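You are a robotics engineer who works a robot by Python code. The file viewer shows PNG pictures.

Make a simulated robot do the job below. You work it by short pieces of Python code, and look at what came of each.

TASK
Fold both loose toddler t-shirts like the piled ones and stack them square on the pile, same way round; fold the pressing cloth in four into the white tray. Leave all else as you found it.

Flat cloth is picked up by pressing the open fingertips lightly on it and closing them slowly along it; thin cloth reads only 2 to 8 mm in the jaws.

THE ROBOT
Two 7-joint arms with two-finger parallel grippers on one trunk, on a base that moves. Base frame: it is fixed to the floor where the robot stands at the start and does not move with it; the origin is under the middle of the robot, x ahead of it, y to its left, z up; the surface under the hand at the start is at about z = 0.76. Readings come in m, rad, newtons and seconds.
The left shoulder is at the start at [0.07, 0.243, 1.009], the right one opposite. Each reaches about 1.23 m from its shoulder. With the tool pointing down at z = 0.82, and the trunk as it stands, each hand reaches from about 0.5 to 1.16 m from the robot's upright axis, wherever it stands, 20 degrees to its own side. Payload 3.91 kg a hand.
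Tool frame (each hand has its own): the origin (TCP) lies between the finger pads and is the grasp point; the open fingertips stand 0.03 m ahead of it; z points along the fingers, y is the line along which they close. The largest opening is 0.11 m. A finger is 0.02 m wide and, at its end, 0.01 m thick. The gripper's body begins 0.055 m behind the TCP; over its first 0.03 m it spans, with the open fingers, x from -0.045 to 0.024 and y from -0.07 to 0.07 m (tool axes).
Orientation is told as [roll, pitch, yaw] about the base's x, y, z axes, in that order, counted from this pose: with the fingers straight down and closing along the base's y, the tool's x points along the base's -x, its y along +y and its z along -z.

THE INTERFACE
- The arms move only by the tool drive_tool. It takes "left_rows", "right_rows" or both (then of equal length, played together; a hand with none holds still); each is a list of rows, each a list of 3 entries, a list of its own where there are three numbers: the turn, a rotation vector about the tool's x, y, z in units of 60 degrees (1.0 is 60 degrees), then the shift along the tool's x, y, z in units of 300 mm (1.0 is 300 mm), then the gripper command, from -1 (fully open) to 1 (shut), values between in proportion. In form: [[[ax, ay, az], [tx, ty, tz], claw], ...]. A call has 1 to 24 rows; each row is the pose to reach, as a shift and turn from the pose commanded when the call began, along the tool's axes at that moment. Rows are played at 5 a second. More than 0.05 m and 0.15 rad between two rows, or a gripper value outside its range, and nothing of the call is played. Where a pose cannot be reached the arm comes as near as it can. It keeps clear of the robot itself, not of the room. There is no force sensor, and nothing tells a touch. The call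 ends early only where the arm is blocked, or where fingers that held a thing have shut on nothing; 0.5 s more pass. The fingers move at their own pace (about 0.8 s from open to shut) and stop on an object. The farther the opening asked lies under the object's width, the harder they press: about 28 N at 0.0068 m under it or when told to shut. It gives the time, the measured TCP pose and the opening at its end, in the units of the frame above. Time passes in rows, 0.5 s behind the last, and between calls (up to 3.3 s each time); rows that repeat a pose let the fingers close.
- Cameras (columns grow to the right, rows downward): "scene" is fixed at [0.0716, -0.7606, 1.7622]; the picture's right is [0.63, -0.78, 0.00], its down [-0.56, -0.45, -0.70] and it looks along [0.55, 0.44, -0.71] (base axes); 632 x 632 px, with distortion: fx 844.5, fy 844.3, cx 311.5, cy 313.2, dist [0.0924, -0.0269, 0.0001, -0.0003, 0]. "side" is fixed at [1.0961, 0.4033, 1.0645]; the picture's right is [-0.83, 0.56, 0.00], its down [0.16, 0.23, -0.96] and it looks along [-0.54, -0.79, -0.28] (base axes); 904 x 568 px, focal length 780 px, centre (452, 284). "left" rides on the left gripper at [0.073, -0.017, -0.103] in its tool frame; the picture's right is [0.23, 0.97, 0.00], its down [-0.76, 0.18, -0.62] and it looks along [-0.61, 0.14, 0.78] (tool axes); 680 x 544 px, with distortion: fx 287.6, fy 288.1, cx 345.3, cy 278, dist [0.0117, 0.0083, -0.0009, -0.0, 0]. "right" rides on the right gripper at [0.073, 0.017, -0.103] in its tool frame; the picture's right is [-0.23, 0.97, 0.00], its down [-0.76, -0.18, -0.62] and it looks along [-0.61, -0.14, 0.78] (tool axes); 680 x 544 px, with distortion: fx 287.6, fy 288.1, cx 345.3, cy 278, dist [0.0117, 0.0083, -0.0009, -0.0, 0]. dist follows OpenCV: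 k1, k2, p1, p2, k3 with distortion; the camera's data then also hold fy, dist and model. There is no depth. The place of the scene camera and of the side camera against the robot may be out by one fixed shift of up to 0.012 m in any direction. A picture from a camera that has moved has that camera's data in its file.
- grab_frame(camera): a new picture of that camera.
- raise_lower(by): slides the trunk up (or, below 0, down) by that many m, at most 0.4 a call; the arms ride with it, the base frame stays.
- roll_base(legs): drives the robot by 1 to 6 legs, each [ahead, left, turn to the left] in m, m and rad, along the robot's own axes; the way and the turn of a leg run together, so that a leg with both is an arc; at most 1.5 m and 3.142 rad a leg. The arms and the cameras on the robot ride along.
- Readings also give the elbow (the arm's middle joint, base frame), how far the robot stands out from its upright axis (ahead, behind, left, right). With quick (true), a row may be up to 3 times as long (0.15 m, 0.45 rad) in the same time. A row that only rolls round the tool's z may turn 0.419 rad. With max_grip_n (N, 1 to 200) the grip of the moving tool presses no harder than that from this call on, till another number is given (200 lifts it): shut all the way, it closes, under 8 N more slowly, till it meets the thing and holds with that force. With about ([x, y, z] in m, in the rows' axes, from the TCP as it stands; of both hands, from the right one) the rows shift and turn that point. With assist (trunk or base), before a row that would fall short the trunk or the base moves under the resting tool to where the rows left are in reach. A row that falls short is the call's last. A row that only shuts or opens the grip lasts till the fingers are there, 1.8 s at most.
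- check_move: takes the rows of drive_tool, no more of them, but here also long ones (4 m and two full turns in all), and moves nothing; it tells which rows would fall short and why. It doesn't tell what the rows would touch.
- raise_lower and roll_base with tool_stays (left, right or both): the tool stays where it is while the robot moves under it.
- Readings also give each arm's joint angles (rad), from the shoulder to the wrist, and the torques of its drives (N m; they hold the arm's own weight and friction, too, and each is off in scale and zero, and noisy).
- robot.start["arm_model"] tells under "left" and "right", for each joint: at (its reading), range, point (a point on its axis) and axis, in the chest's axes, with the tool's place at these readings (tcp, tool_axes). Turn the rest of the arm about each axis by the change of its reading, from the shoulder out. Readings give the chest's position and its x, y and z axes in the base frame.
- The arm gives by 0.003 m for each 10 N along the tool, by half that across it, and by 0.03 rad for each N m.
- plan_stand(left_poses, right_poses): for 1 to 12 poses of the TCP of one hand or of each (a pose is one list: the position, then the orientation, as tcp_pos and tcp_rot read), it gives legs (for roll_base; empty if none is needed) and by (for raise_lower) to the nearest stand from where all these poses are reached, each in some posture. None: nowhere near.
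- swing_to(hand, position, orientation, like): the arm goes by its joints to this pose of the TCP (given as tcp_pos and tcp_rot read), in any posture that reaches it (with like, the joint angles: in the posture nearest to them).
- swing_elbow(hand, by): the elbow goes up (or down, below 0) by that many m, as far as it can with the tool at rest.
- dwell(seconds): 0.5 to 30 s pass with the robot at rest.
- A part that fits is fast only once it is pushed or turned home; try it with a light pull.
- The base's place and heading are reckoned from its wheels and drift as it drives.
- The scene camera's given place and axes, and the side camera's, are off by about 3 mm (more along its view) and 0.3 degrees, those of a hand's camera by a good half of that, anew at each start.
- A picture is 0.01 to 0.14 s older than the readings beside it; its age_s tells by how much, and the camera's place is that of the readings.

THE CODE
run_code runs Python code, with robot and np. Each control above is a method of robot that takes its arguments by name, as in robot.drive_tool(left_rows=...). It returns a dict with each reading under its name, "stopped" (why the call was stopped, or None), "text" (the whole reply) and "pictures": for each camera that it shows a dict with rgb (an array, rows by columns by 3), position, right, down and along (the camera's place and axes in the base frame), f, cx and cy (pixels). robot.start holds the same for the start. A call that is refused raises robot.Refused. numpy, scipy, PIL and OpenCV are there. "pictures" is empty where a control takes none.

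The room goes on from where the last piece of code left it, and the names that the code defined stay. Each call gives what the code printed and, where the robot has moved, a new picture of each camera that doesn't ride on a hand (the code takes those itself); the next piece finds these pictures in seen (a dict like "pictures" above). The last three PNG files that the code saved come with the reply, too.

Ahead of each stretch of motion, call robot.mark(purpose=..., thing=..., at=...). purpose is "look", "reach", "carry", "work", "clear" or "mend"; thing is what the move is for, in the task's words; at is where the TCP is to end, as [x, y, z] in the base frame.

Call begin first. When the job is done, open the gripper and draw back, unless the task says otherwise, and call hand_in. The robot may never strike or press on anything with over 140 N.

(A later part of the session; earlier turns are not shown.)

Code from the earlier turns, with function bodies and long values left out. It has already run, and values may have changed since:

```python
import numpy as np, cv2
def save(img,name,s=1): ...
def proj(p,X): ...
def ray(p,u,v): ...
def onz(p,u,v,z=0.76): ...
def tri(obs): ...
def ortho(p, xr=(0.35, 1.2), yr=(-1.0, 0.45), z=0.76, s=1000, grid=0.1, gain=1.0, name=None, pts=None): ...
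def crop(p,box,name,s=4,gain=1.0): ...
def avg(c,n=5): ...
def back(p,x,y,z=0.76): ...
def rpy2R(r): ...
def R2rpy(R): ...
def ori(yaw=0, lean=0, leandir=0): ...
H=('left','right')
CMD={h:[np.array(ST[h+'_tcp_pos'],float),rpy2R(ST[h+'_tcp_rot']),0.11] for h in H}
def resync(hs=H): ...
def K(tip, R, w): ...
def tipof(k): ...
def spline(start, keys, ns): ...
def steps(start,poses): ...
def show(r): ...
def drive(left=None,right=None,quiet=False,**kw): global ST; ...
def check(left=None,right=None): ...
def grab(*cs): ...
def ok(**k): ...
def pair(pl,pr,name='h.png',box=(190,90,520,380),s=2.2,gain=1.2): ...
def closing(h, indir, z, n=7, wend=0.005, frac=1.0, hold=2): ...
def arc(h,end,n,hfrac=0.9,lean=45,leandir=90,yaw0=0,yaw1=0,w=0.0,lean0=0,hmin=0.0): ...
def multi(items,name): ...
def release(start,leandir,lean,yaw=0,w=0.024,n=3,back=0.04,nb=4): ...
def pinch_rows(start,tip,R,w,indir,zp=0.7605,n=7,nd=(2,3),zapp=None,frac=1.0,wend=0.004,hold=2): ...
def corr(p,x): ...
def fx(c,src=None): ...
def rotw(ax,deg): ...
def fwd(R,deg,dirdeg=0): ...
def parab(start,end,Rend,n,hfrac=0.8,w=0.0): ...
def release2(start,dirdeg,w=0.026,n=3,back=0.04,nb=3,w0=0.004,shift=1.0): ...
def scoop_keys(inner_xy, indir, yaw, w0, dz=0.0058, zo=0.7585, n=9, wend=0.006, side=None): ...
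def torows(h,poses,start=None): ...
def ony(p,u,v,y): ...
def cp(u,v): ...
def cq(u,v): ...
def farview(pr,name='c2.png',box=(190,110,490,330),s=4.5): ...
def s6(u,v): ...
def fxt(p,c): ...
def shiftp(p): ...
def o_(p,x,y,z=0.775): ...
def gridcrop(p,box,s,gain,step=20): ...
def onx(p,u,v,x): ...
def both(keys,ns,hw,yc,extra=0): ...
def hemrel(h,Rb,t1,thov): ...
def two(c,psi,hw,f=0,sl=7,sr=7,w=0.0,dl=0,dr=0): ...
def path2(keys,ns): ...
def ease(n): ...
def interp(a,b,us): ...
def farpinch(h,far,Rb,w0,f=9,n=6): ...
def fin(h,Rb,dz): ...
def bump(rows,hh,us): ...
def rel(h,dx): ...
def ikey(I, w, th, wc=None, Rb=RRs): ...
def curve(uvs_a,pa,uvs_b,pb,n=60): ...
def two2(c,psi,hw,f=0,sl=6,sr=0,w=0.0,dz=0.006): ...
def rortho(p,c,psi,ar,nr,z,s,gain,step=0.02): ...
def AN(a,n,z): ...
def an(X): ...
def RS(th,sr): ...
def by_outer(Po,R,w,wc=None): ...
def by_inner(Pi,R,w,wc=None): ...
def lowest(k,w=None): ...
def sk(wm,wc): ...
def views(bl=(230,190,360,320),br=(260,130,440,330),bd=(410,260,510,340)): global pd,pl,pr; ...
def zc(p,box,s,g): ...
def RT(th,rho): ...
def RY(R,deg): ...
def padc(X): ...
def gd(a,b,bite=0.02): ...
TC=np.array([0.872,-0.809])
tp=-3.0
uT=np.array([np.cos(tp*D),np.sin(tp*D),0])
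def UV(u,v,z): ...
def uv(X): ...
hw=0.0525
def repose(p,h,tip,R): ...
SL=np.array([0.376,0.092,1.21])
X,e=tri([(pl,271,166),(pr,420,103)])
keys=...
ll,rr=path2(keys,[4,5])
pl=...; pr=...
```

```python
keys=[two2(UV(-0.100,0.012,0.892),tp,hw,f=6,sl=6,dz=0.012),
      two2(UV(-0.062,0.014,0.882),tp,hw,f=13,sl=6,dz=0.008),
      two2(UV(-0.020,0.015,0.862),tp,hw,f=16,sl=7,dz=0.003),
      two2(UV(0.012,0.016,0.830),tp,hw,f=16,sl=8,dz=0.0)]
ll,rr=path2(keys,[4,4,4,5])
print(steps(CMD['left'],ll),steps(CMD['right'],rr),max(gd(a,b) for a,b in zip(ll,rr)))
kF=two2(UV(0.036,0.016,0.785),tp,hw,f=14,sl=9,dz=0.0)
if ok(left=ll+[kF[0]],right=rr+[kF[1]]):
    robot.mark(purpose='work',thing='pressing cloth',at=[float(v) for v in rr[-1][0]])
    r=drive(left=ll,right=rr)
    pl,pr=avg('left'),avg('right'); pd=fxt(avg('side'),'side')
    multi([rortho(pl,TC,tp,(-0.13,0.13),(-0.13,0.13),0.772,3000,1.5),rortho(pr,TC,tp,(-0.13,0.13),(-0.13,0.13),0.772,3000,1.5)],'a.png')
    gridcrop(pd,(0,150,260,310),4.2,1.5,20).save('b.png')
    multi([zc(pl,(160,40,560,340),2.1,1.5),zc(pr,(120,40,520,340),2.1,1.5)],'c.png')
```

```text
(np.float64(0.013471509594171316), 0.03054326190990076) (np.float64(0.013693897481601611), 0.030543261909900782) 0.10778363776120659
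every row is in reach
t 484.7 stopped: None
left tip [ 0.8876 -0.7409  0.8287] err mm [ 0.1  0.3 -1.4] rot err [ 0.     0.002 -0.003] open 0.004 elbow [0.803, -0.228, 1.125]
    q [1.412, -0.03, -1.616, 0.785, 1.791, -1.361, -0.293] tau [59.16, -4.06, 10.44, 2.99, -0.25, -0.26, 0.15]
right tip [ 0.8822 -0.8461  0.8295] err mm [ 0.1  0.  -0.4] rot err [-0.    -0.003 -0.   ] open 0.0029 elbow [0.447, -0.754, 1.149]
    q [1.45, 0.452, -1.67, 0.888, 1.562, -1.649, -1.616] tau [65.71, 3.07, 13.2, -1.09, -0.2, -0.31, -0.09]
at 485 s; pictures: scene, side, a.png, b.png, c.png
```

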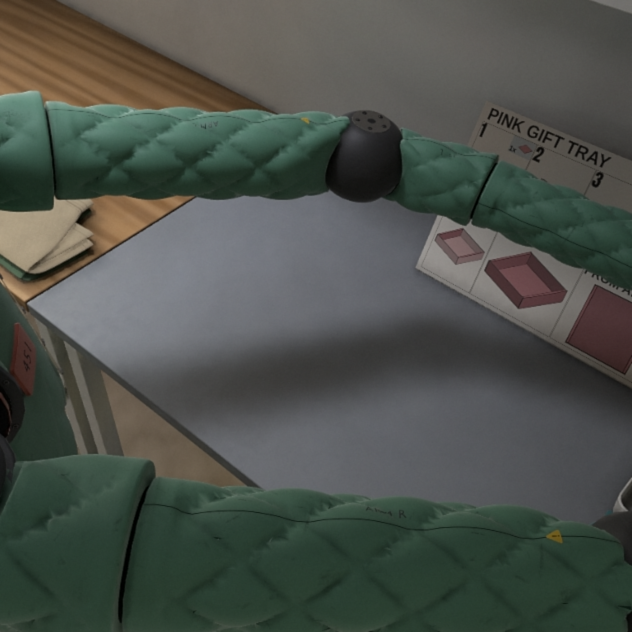

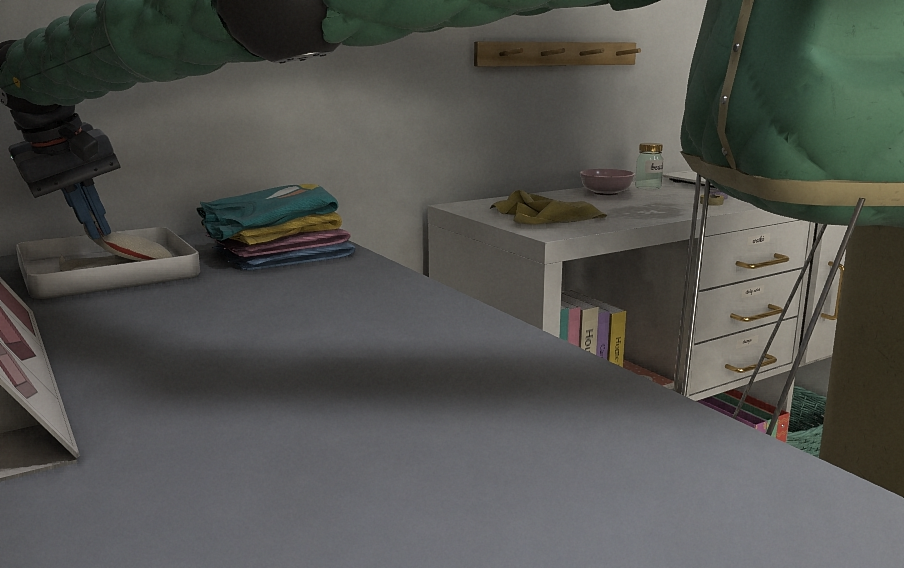

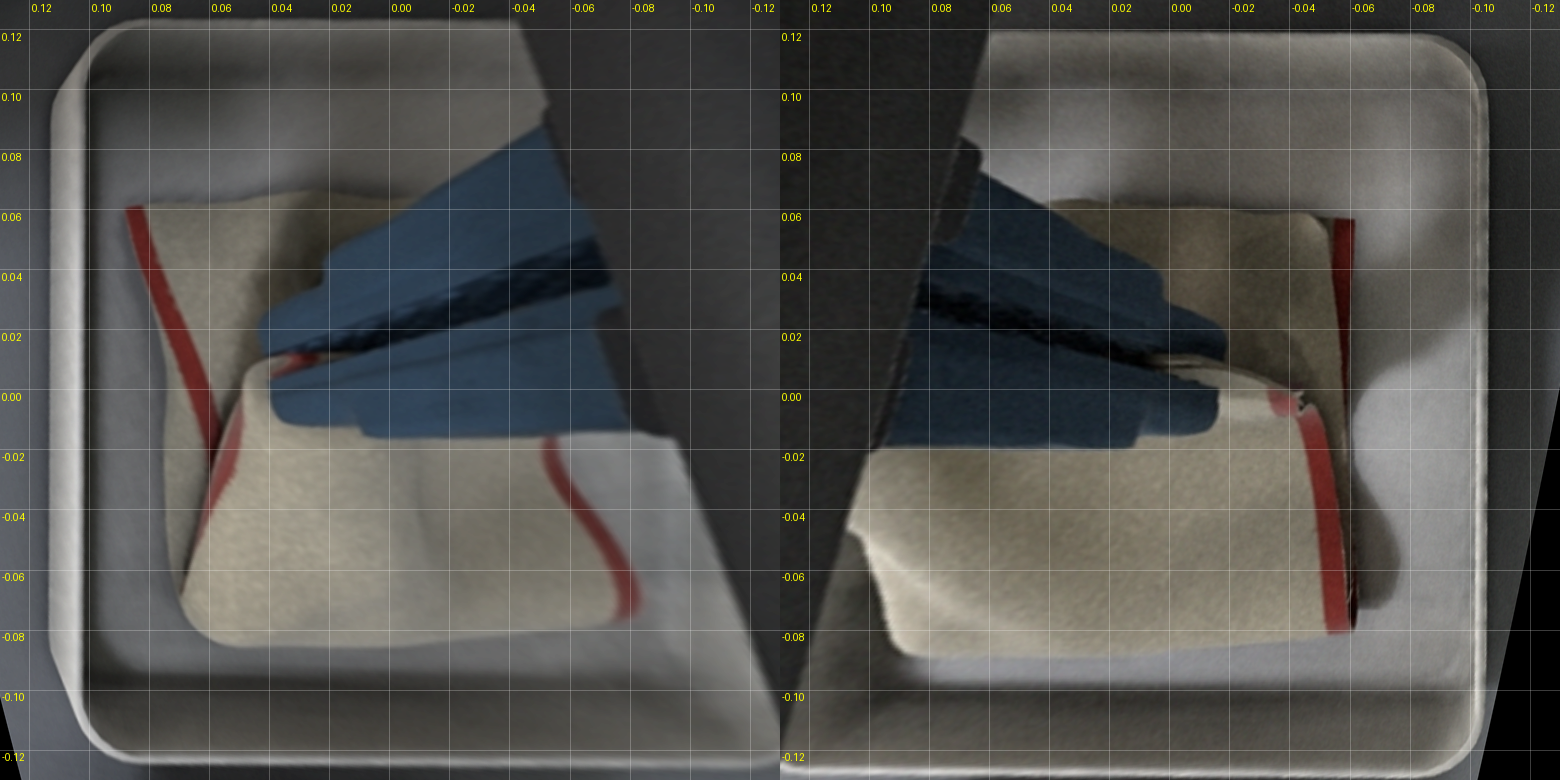

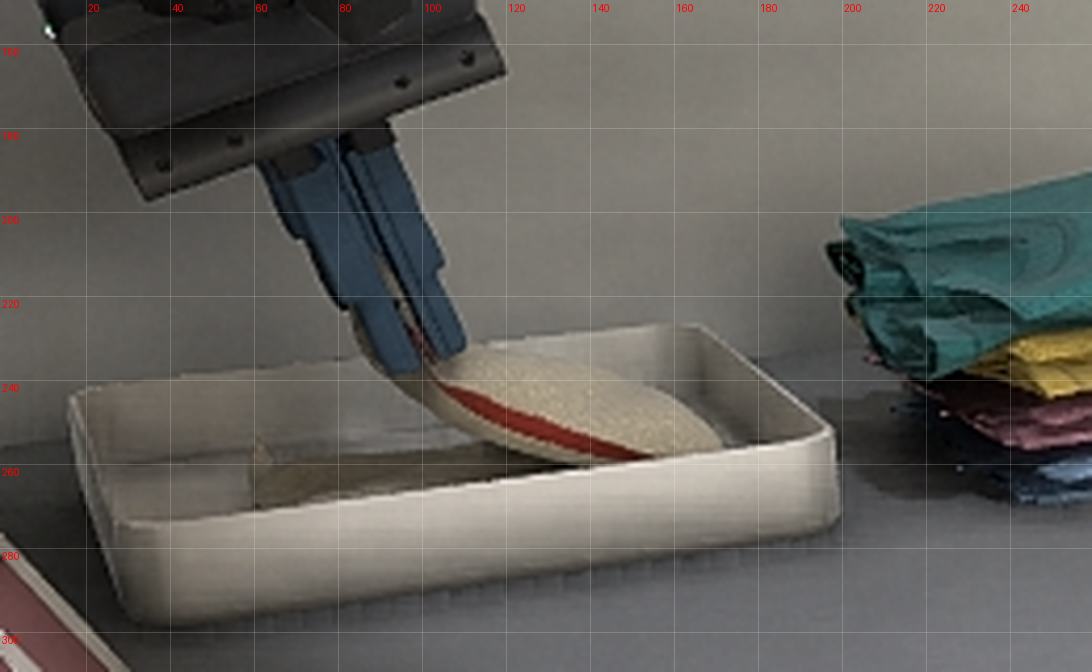

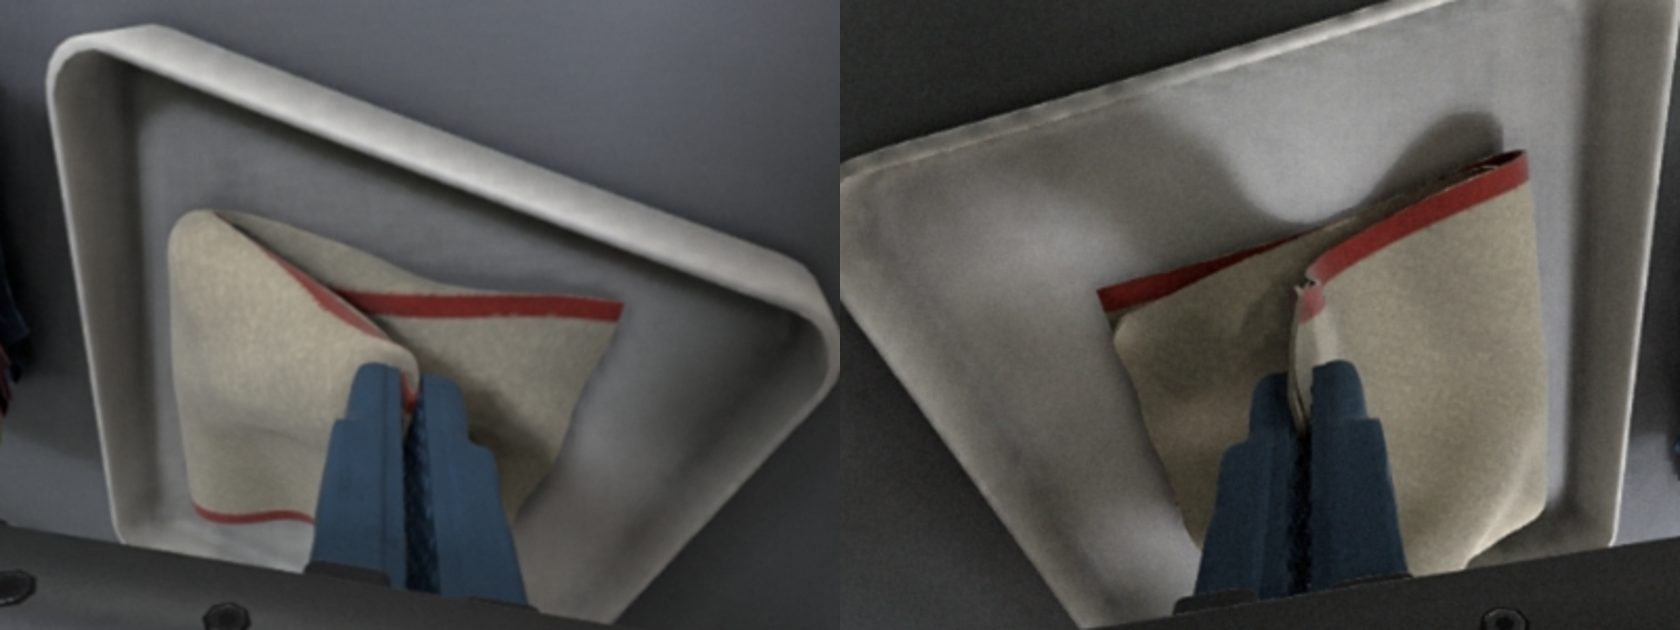

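```python
print([uv(tipof(CMD[h])) for h in H])
kE=two2(UV(0.029,0.016,0.806),tp,hw,f=16,sl=9,dz=0.0)
kF=two2(UV(0.037,0.016,0.786),tp,hw,f=16,sl=10,dz=-0.004)
ll,rr=path2([kE,kF],[3,4])
print(steps(CMD['left'],ll),steps(CMD['right'],rr),max(gd(a,b) for a,b in zip(ll,rr)))
if ok(left=ll,right=rr):
    robot.mark(purpose='work',thing='pressing cloth',at=[float(v) for v in rr[-1][0]])
    r=drive(left=ll,right=rr)
    pl,pr=avg('left'),avg('right'); pd=fxt(avg('side'),'side')
    multi([rortho(pl,TC,tp,(-0.13,0.13),(-0.13,0.13),0.774,3000,1.5),rortho(pr,TC,tp,(-0.13,0.13),(-0.13,0.13),0.774,3000,1.5)],'a.png')
    gridcrop(pd,(0,150,260,310),4.2,1.5,20).save('b.png')
    multi([zc(pl,(100,60,500,360),2.1,1.5),zc(pr,(190,60,590,360),2.1,1.5)],'c.png')
```

```text
[array([0.012 , 0.0685, 0.83  ]), array([ 0.012 , -0.0365,  0.83  ])]
(np.float64(0.011505318590367202), 0.005817764173314458) (np.float64(0.011208882169742833), 0.0) 0.10853635127354612
every row is in reach
t 487.5 stopped: None
left tip [ 0.9134 -0.7408  0.7883] err mm [1.  1.8 0.3] rot err [-0.001  0.002 -0.002] open 0.004 elbow [0.791, -0.236, 1.1]
    q [1.361, -0.056, -1.593, 0.672, 1.77, -1.325, -0.387] tau [60.69, -4.8, 10.03, 3.89, -0.06, -0.04, 0.16]
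right tip [ 0.9083 -0.8465  0.7839] err mm [ 1.2  0.9 -0. ] rot err [-0.    -0.003 -0.001] open 0.0029 elbow [0.486, -0.716, 1.12]
    q [1.398, 0.351, -1.66, 0.703, 1.536, -1.613, -1.695] tau [65.48, 3.03, 9.97, -0.49, -0.04, -0.41, 0.0]
at 488 s; pictures: scene, side, a.png, b.png, c.png
```

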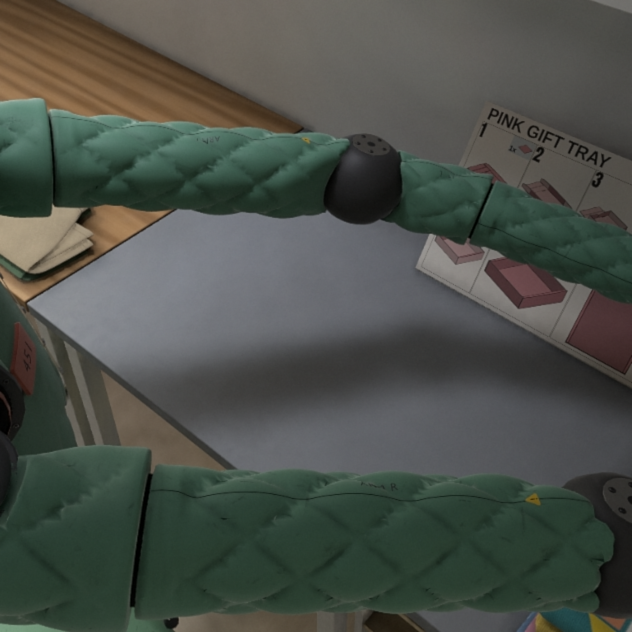

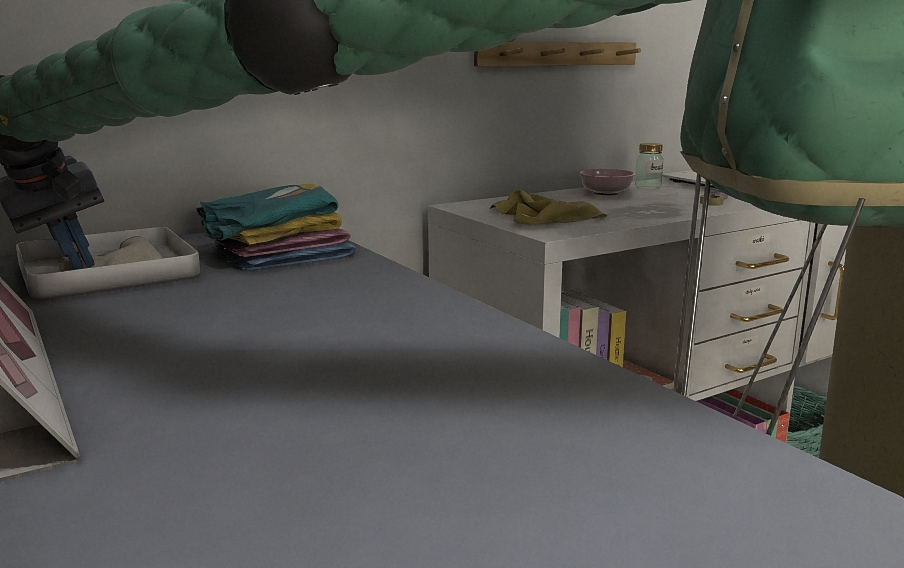

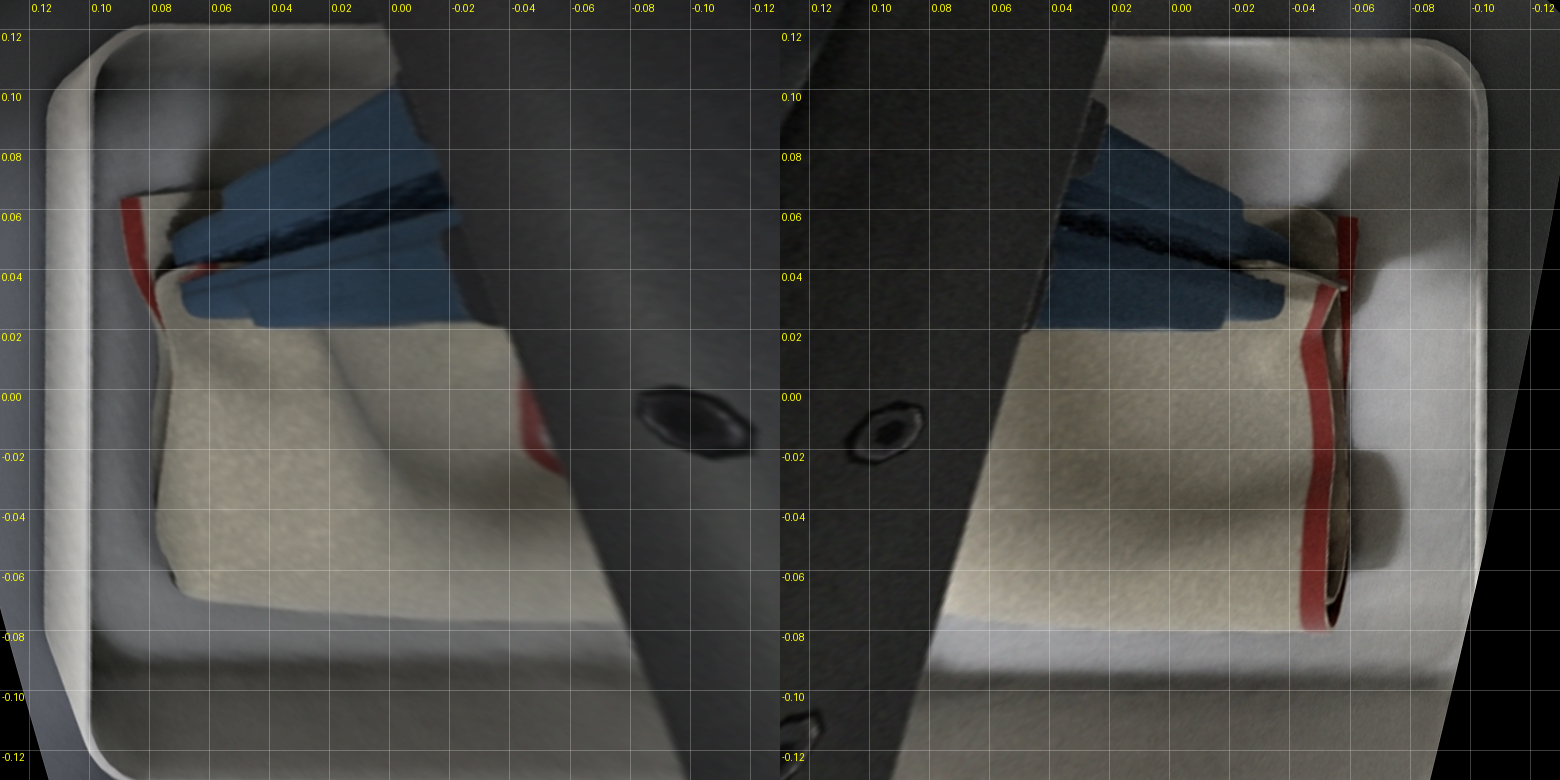

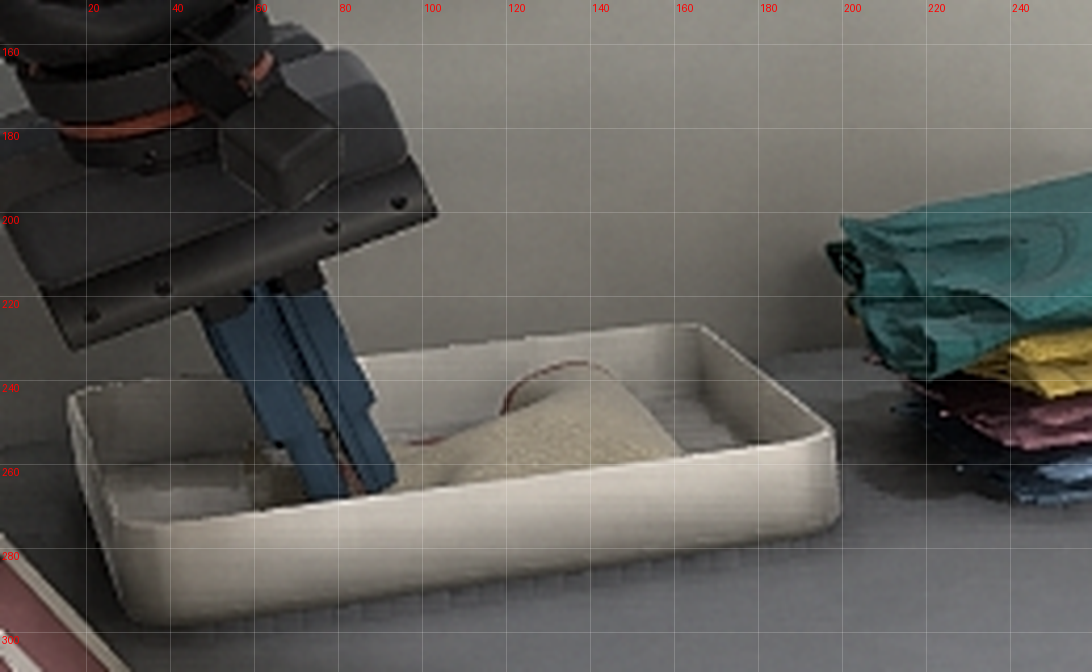

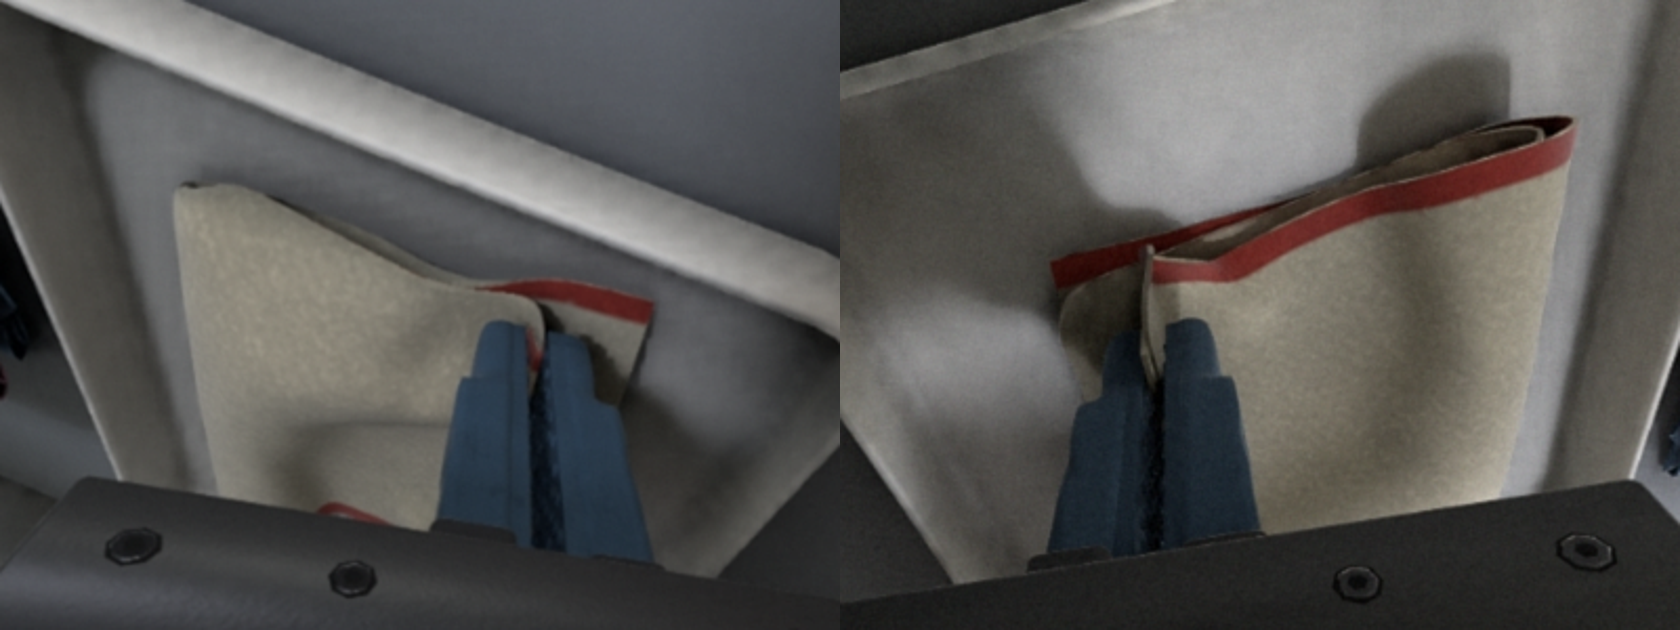

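```python
def rel(h,du0):
    k=CMD[h]; R=k[1]; y=R[:,1]*np.sign(R[:,1]@uT); Pn=tipof(k)-y*0.002
    out=[]
    for wm,wc,du,dz in [(0.004,0.004,du0,0.0),(0.012,0.012,du0,0.002),(0.022,0.022,du0,0.005),(0.032,0.032,du0,0.009),(0.036,0.036,du0+0.001,0.016)]:
        out.append(K(Pn+du*uT+[0,0,dz]+y*wm/2,R,wc))
    out[0]=K(tipof(out[0]),R,0.0)
    return out
ll=rel('left',0.003); rr=rel('right',0.0)
up1=two2(UV(0.055,0.016,0.845),tp,hw+0.002,f=10,sl=9,w=0.036,dz=0.0)
up2=two2(UV(0.020,0.016,0.93),tp,hw+0.008,f=-2,sl=8,w=0.05,dz=0.0)
ll+=spline(ll[-1],[up1[0],up2[0]],[3,5]); rr+=spline(rr[-1],[up1[1],up2[1]],[3,5])
print(steps(CMD['left'],ll),steps(CMD['right'],rr),[lowest(k)[0] for k in rr[:6]])
if ok(left=ll,right=rr):
    robot.mark(purpose='clear',thing='pressing cloth',at=[float(v) for v in rr[-1][0]])
    r=drive(left=ll,right=rr)
    pl,pr=avg('left'),avg('right'); pd=fxt(avg('side'),'side')
    multi([rortho(pl,TC,tp,(-0.13,0.13),(-0.13,0.13),0.776,3000,1.5),rortho(pr,TC,tp,(-0.13,0.13),(-0.13,0.13),0.776,3000,1.5)],'a.png')
    gridcrop(pd,(0,150,260,310),4.2,1.5,20).save('b.png')
    multi([zc(pl,(160,40,500,340),2.4,1.5),zc(pr,(190,40,530,340),2.4,1.5)],'c.png')
```

```text
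(np.float64(0.021521678129085443), 0.0420325643030499) (np.float64(0.021288177344855785), 0.04188790204786392) [np.float64(0.7812), np.float64(0.7805), np.float64(0.7807), np.float64(0.782), np.float64(0.7879), np.float64(0.8051)]
every row is in reach
t 491.3 stopped: None
left tip [ 0.8965 -0.7321  0.9296] err mm [ 0.6  1.6 -0.4] rot err [-0.003  0.004  0.002] open 0.0499 elbow [0.834, -0.195, 1.215]
    q [1.585, 0.051, -1.714, 1.066, 1.621, -1.3, -0.065] tau [59.29, -1.57, 13.38, -0.09, -0.33, 0.2, 0.24]
right tip [ 0.8907 -0.853   0.9302] err mm [1.1 1.5 0.2] rot err [-0.002  0.     0.002] open 0.0508 elbow [0.374, -0.803, 1.194]
    q [1.532, 0.618, -1.599, 1.157, 1.55, -1.468, -1.522] tau [59.38, 0.19, 15.5, -0.49, 0.35, -0.07, -0.08]
at 491 s; pictures: scene, side, a.png, b.png, c.png
```

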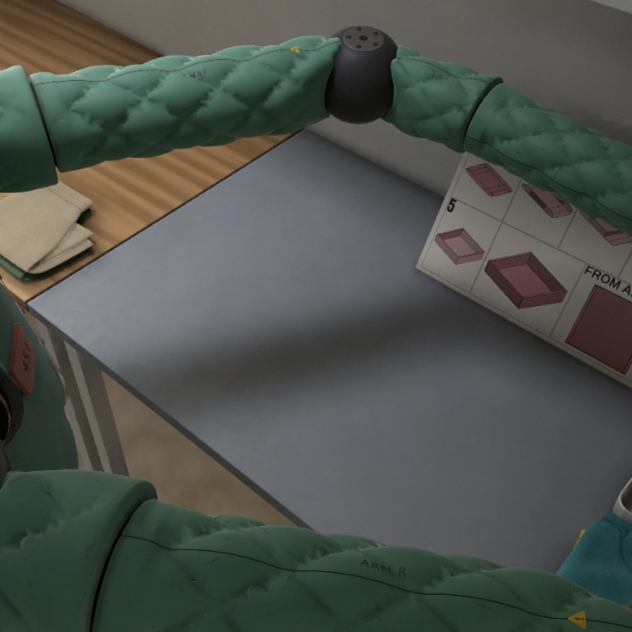

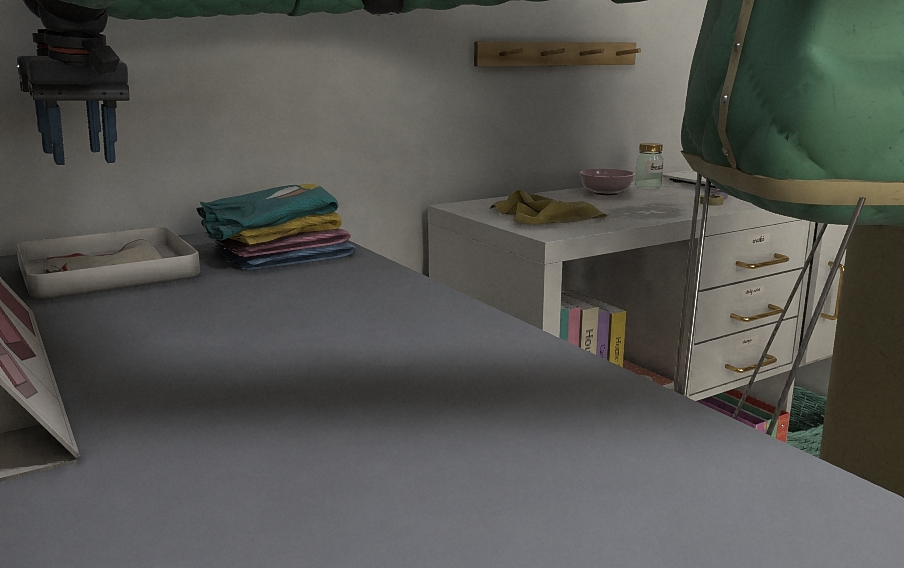

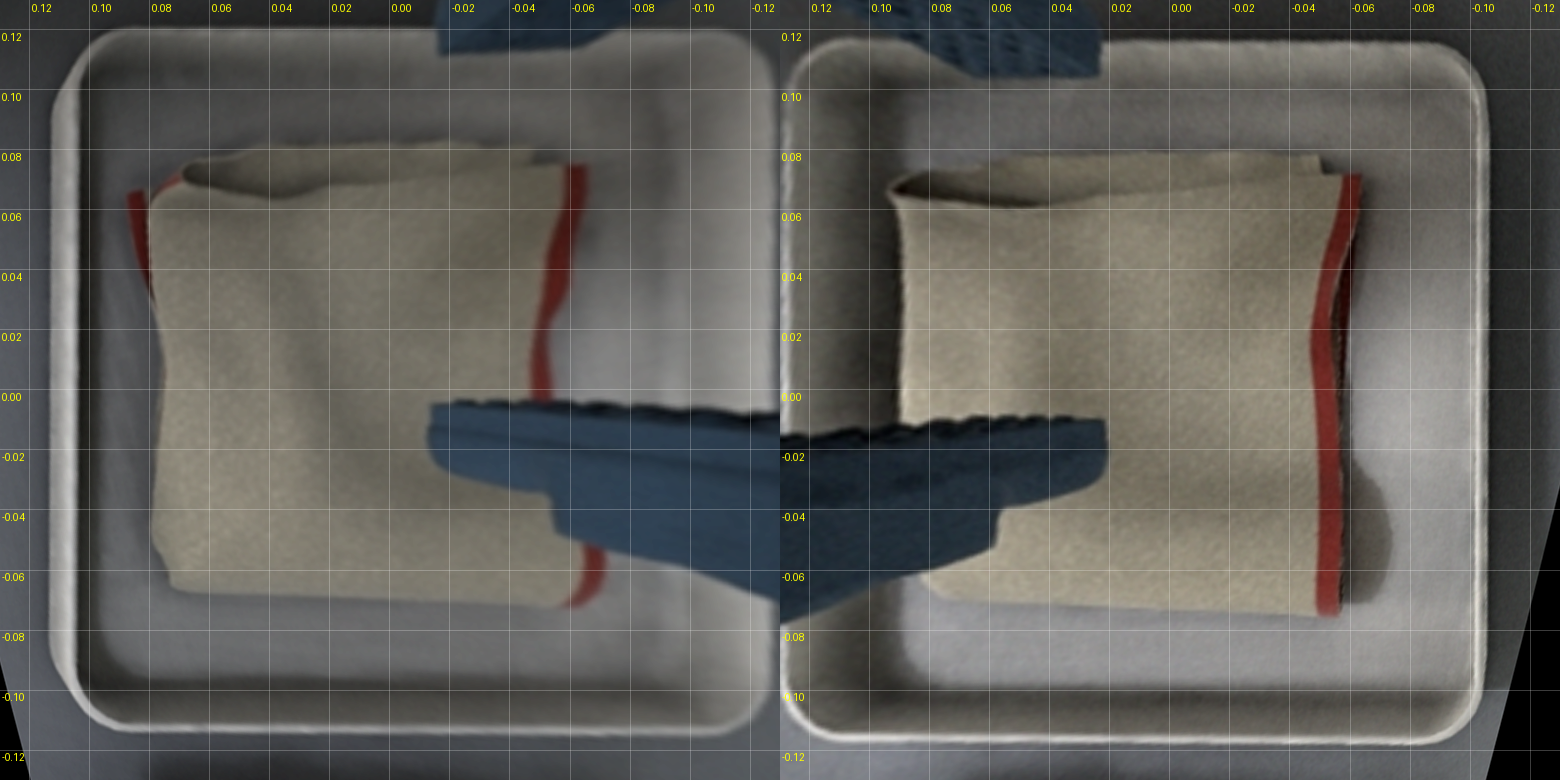

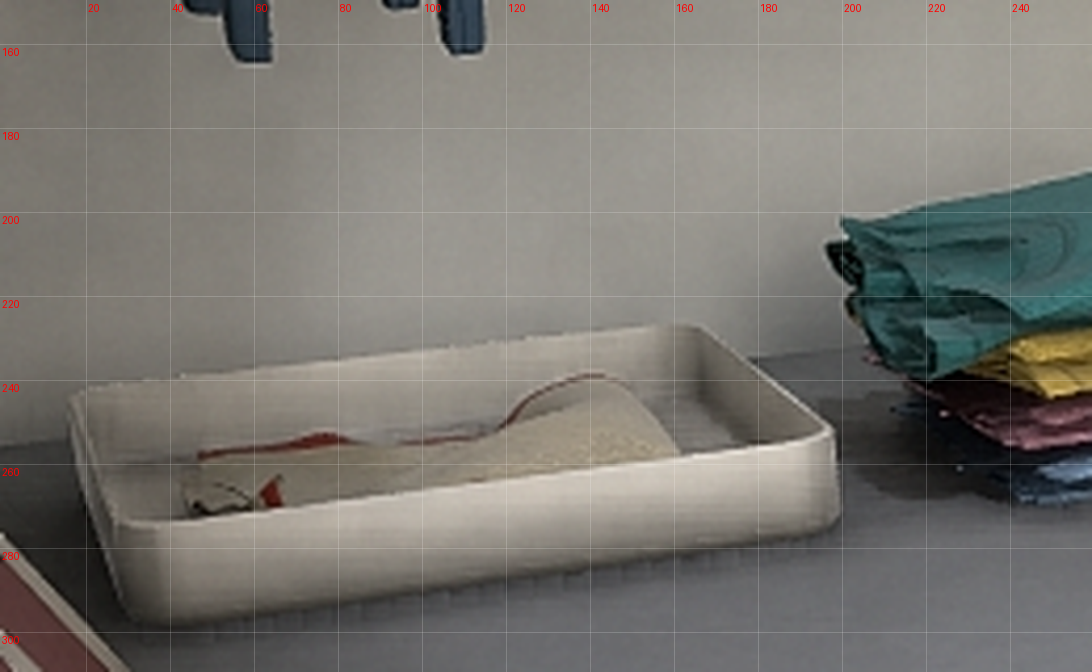

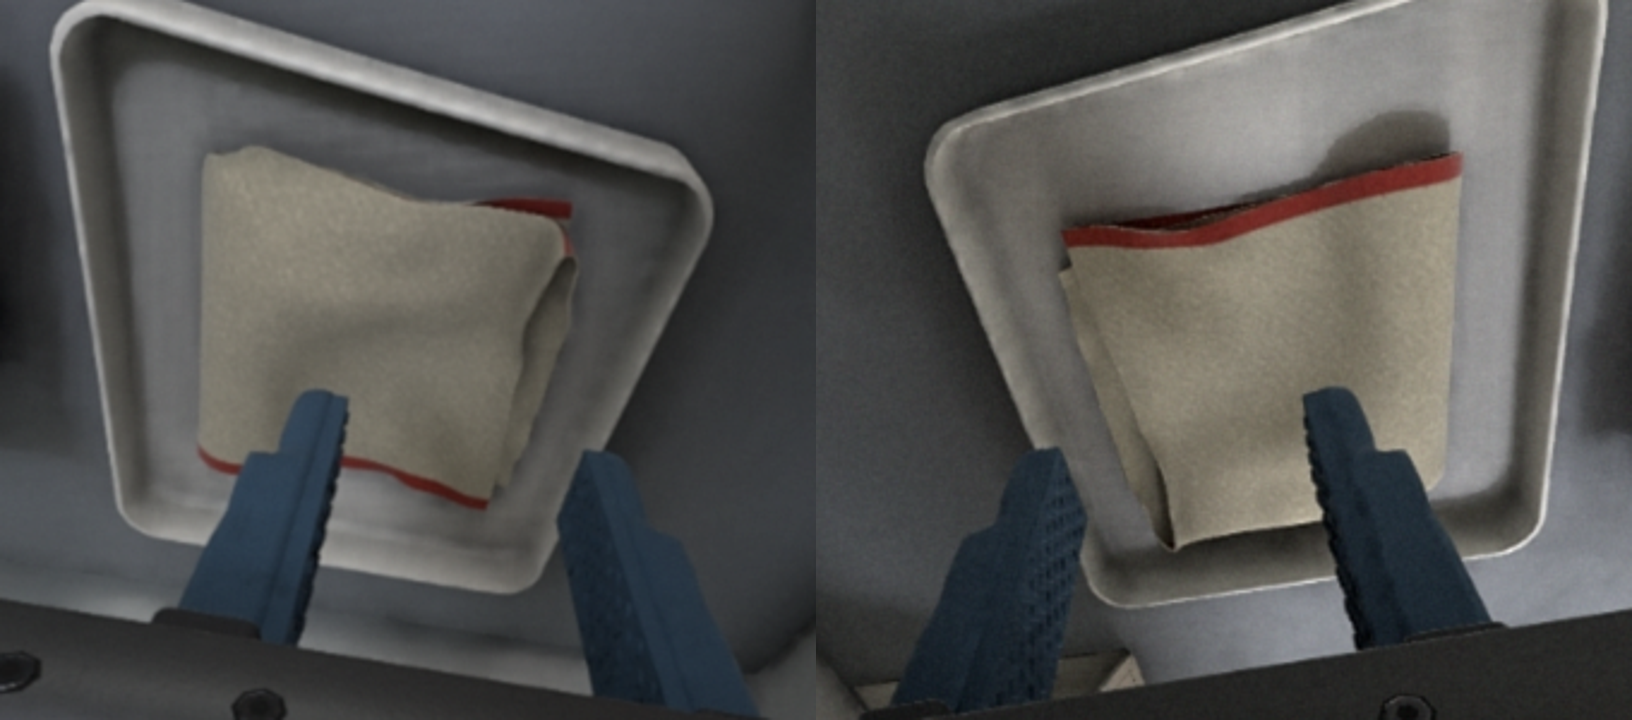

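```python
L=lambda x,y:(160+x/2.4,40+y/2.4); Rr=lambda x,y:(190+(x-816)/2.4,40+y/2.4)
for n,a,b in [('top red corner',L(487,508),Rr(1062,231)),('top plain corner',L(505,488),Rr(1058,270)),('top fold corner',L(576,260),Rr(1172,548)),('loop top, red edge',L(232,473),Rr(1375,176))]:
    X,e=tri([(pl,*a),(pr,*b)]); print(n,uv(X),np.round(e,4))
kl=K([0.79,-0.585,1.01],fwd(ori(-90+tp-8,8,90+tp),-10,tp),0.08); kr=K([0.765,-0.735,1.01],fwd(ori(90+tp-8),-10,tp),0.08)
ll=interp(CMD['left'],kl,ease(8)); rr=interp(CMD['right'],kr,ease(8))
print(steps(CMD['left'],ll),steps(CMD['right'],rr))
if ok(left=ll,right=rr):
    robot.mark(purpose='clear',thing='pressing cloth',at=[float(v) for v in rr[-1][0]])
    r=drive(left=ll,right=rr)
    pl,pr=avg('left'),avg('right'); pd=fxt(avg('side'),'side')
    multi([zc(pl,(0,0,680,400),1.3,1.4),zc(pr,(0,0,680,400),1.3,1.4)],'a.png')
    zc(pd,(0,150,400,310),4,1.5).save('b.png')
    ortho(pr,(0.46,1.02),(-0.98,-0.58),0.84,2000,0.05,1.4,'c.png')
```

```text
top red corner [ 0.0736 -0.0631  0.777 ] [0.0024 0.0024]
top plain corner [ 0.0801 -0.0496  0.7747] [0.0019 0.0019]
top fold corner [0.065  0.0769 0.7989] [0.0037 0.0037]
loop top, red edge [-0.048  -0.0581  0.7907] [0.0046 0.0046]
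(np.float64(0.0328680980674744), 0.03435909416709557) (np.float64(0.03147689881265649), 0.03219009726673974)
every row is in reach
t 494.3 stopped: stopped in row 8 (left hand): the arm was blocked; the commanded pose is now the measured one
left tip [ 0.788  -0.5853  1.0021] err mm [-1.8 -0.3 -7.9] rot err [ 0.001  0.006 -0.002] open 0.0808 elbow [0.889, -0.0669, 1.277]
    q [1.705, 0.307, -1.705, 1.721, 1.468, -1.379, 0.197] tau [52.5, -0.54, 16.84, 1.37, -0.59, 0.06, 0.28]
right tip [ 0.7673 -0.7355  1.0077] err mm [ 2.4 -0.5 -2.2] rot err [-0.001  0.002 -0.002] open 0.0806 elbow [0.237, -0.853, 1.22]
    q [1.592, 0.89, -1.555, 1.768, 1.511, -1.436, -1.037] tau [49.18, 0.49, 18.37, 0.49, 0.27, 0.03, -0.01]
time_s: 494.3
left_tcp_pos: [0.7833, -0.5809, 1.0314]
left_tcp_rot: [0.187, -0.112, -1.787]
left_opening: 0.0808
left_joint angles: [1.705, 0.307, -1.705, 1.721, 1.468, -1.379, 0.197]
left_joint torques: [52.5, -0.54, 16.84, 1.37, -0.59, 0.06, 0.28]
left_elbow: [0.889, -0.0669, 1.277]
right_tcp_pos: [0.7622, -0.7352, 1.0373]
right_tcp_rot: [-0.171, -0.023, 1.379]
right_opening: 0.0806
right_joint angles: [1.592, 0.89, -1.555, 1.768, 1.511, -1.436, -1.037]
right_joint torques: [49.18, 0.49, 18.37, 0.49, 0.27, 0.03, -0.01]
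right_elbow: [0.237, -0.853, 1.22]
left joints allow a turn about the tool's z of: [3.142, -2.793]
right joints allow a turn about the tool's z of: [4.014, -1.92]
trunk travel left (down, up): [-0.657, 0.283]
robot x, y, heading: [0.1908, -0.0797, -0.539]
stands out: [0.88, 0.27, 0.44, 0.73]
chest position: [0.1998, -0.0885, 1.2108]
chest axes: [[0.8566, -0.5158, -0.0112], [0.5159, 0.8567, 0.0028], [0.0082, -0.0082, 0.9999]]
stopped in row 8 (left hand): the arm was blocked; the commanded pose is now the measured one
at 494 s; pictures: scene, side, a.png, b.png, c.png
```

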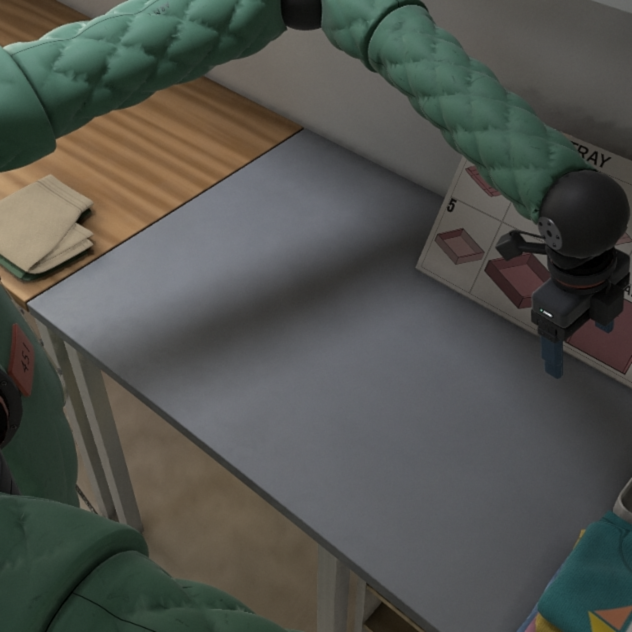

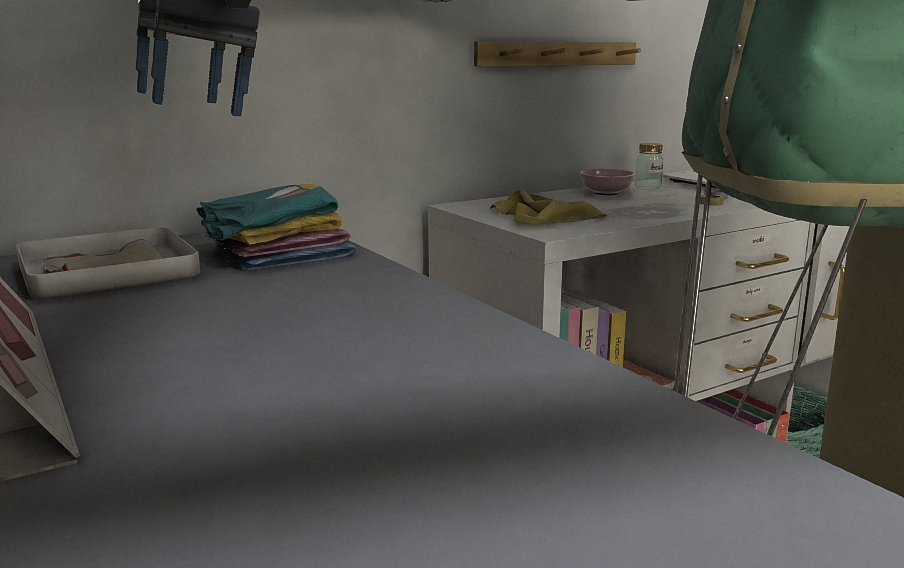

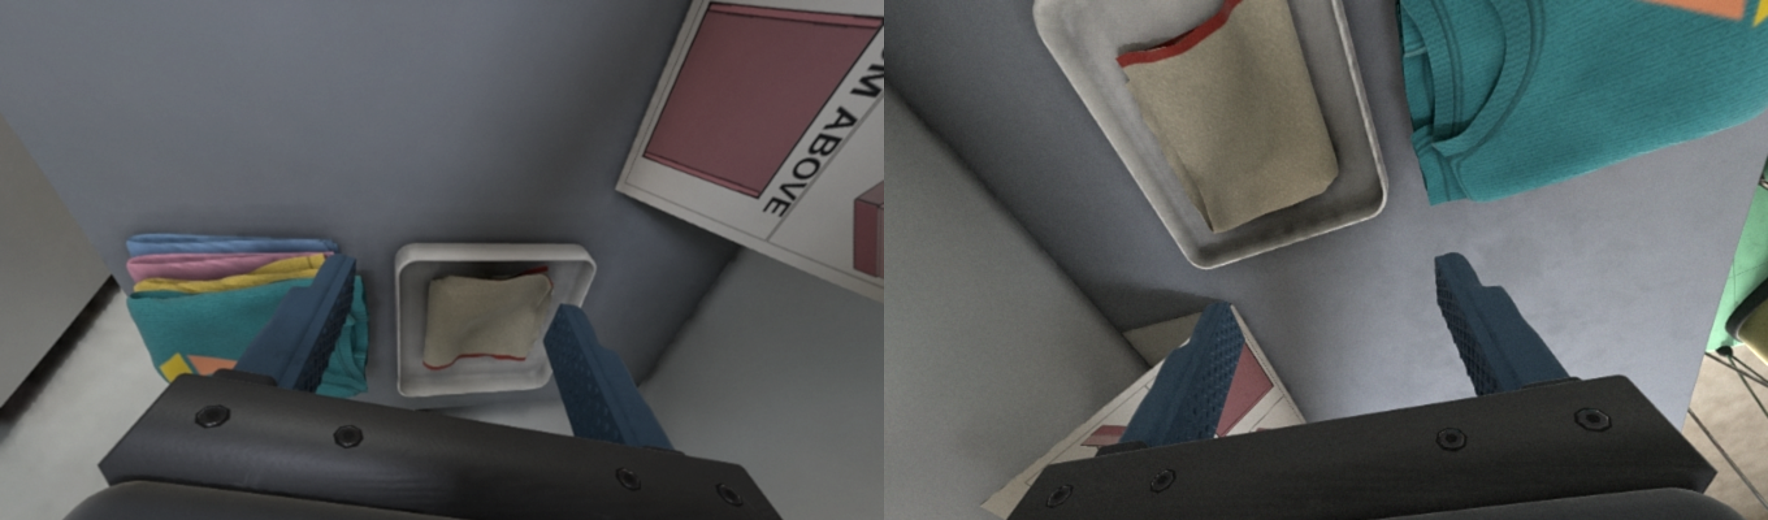

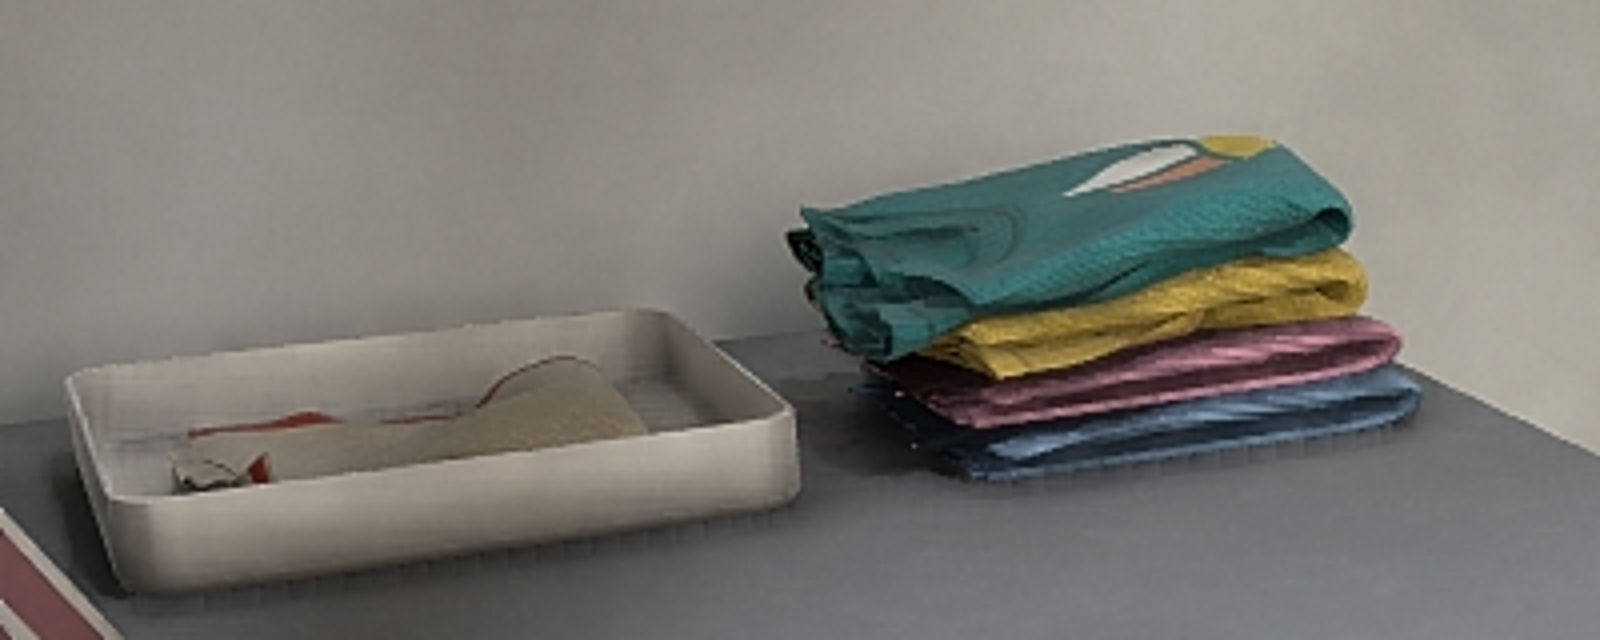

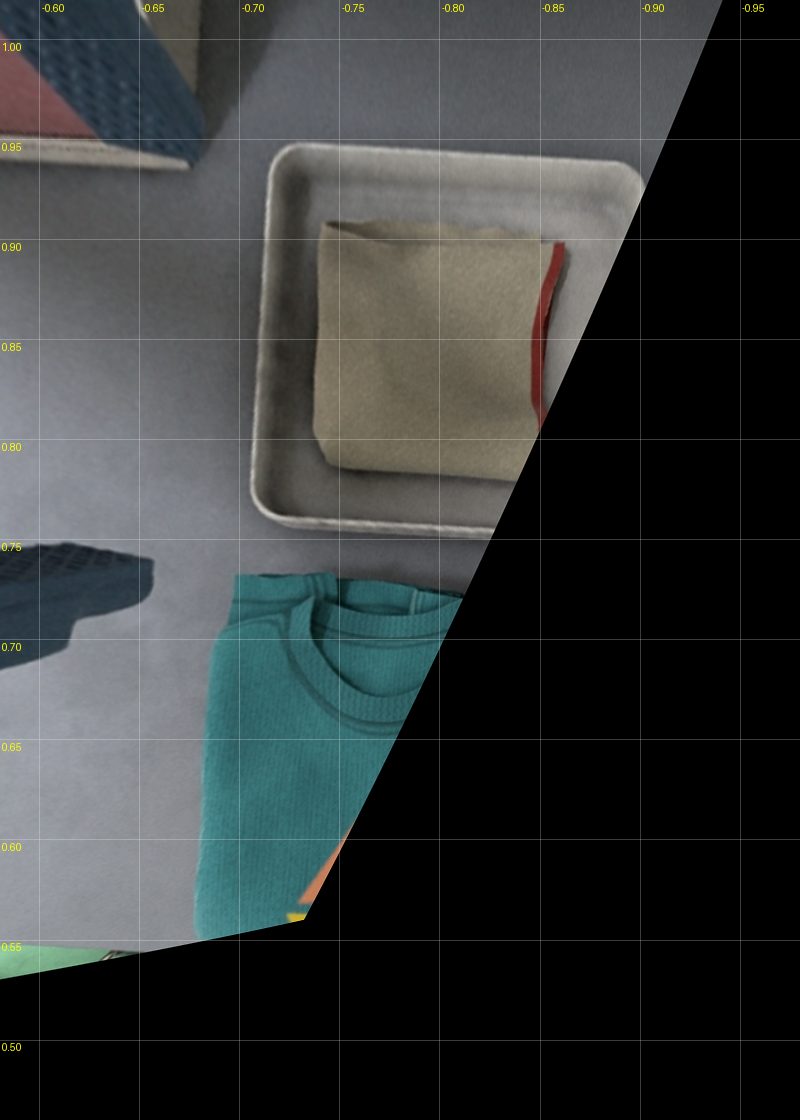

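```python
resync()
robot.mark(purpose='mend',thing='left arm clear of the wall shelf',at=[0.783,-0.581,0.991])
r=robot.raise_lower(by=-0.04); ST=r; resync(); show(r)
pl,pr=avg('left'),avg('right'); pd=fxt(avg('side'),'side'); ps=fxt(avg('scene'),'scene')
multi([zc(robot.start['pictures']['scene'],(0,0,632,632),1.3,1.2),zc(ps,(0,0,632,632),1.3,1.2)],'a.png')
multi([zc(pl,(0,0,680,400),1.3,1.4),zc(pr,(0,0,680,400),1.3,1.4)],'b.png')
```

```text
t 495.4 stopped: None
left tip [ 0.7875 -0.5841  0.9627] err mm [0. 0. 0.] rot err [0. 0. 0.] open 0.0808 elbow [0.889, -0.067, 1.237]
    q [1.705, 0.307, -1.707, 1.721, 1.468, -1.377, 0.197] tau [51.95, -1.09, 16.42, 0.2, -0.53, 0.31, 0.29]
right tip [ 0.7663 -0.7346  0.97  ] err mm [0. 0. 0.] rot err [0. 0. 0.] open 0.0806 elbow [0.236, -0.853, 1.181]
    q [1.593, 0.89, -1.557, 1.768, 1.513, -1.436, -1.037] tau [47.59, -1.6, 17.83, -0.49, 0.27, 0.18, -0.09]
at 495 s; pictures: scene, side, a.png, b.png
```

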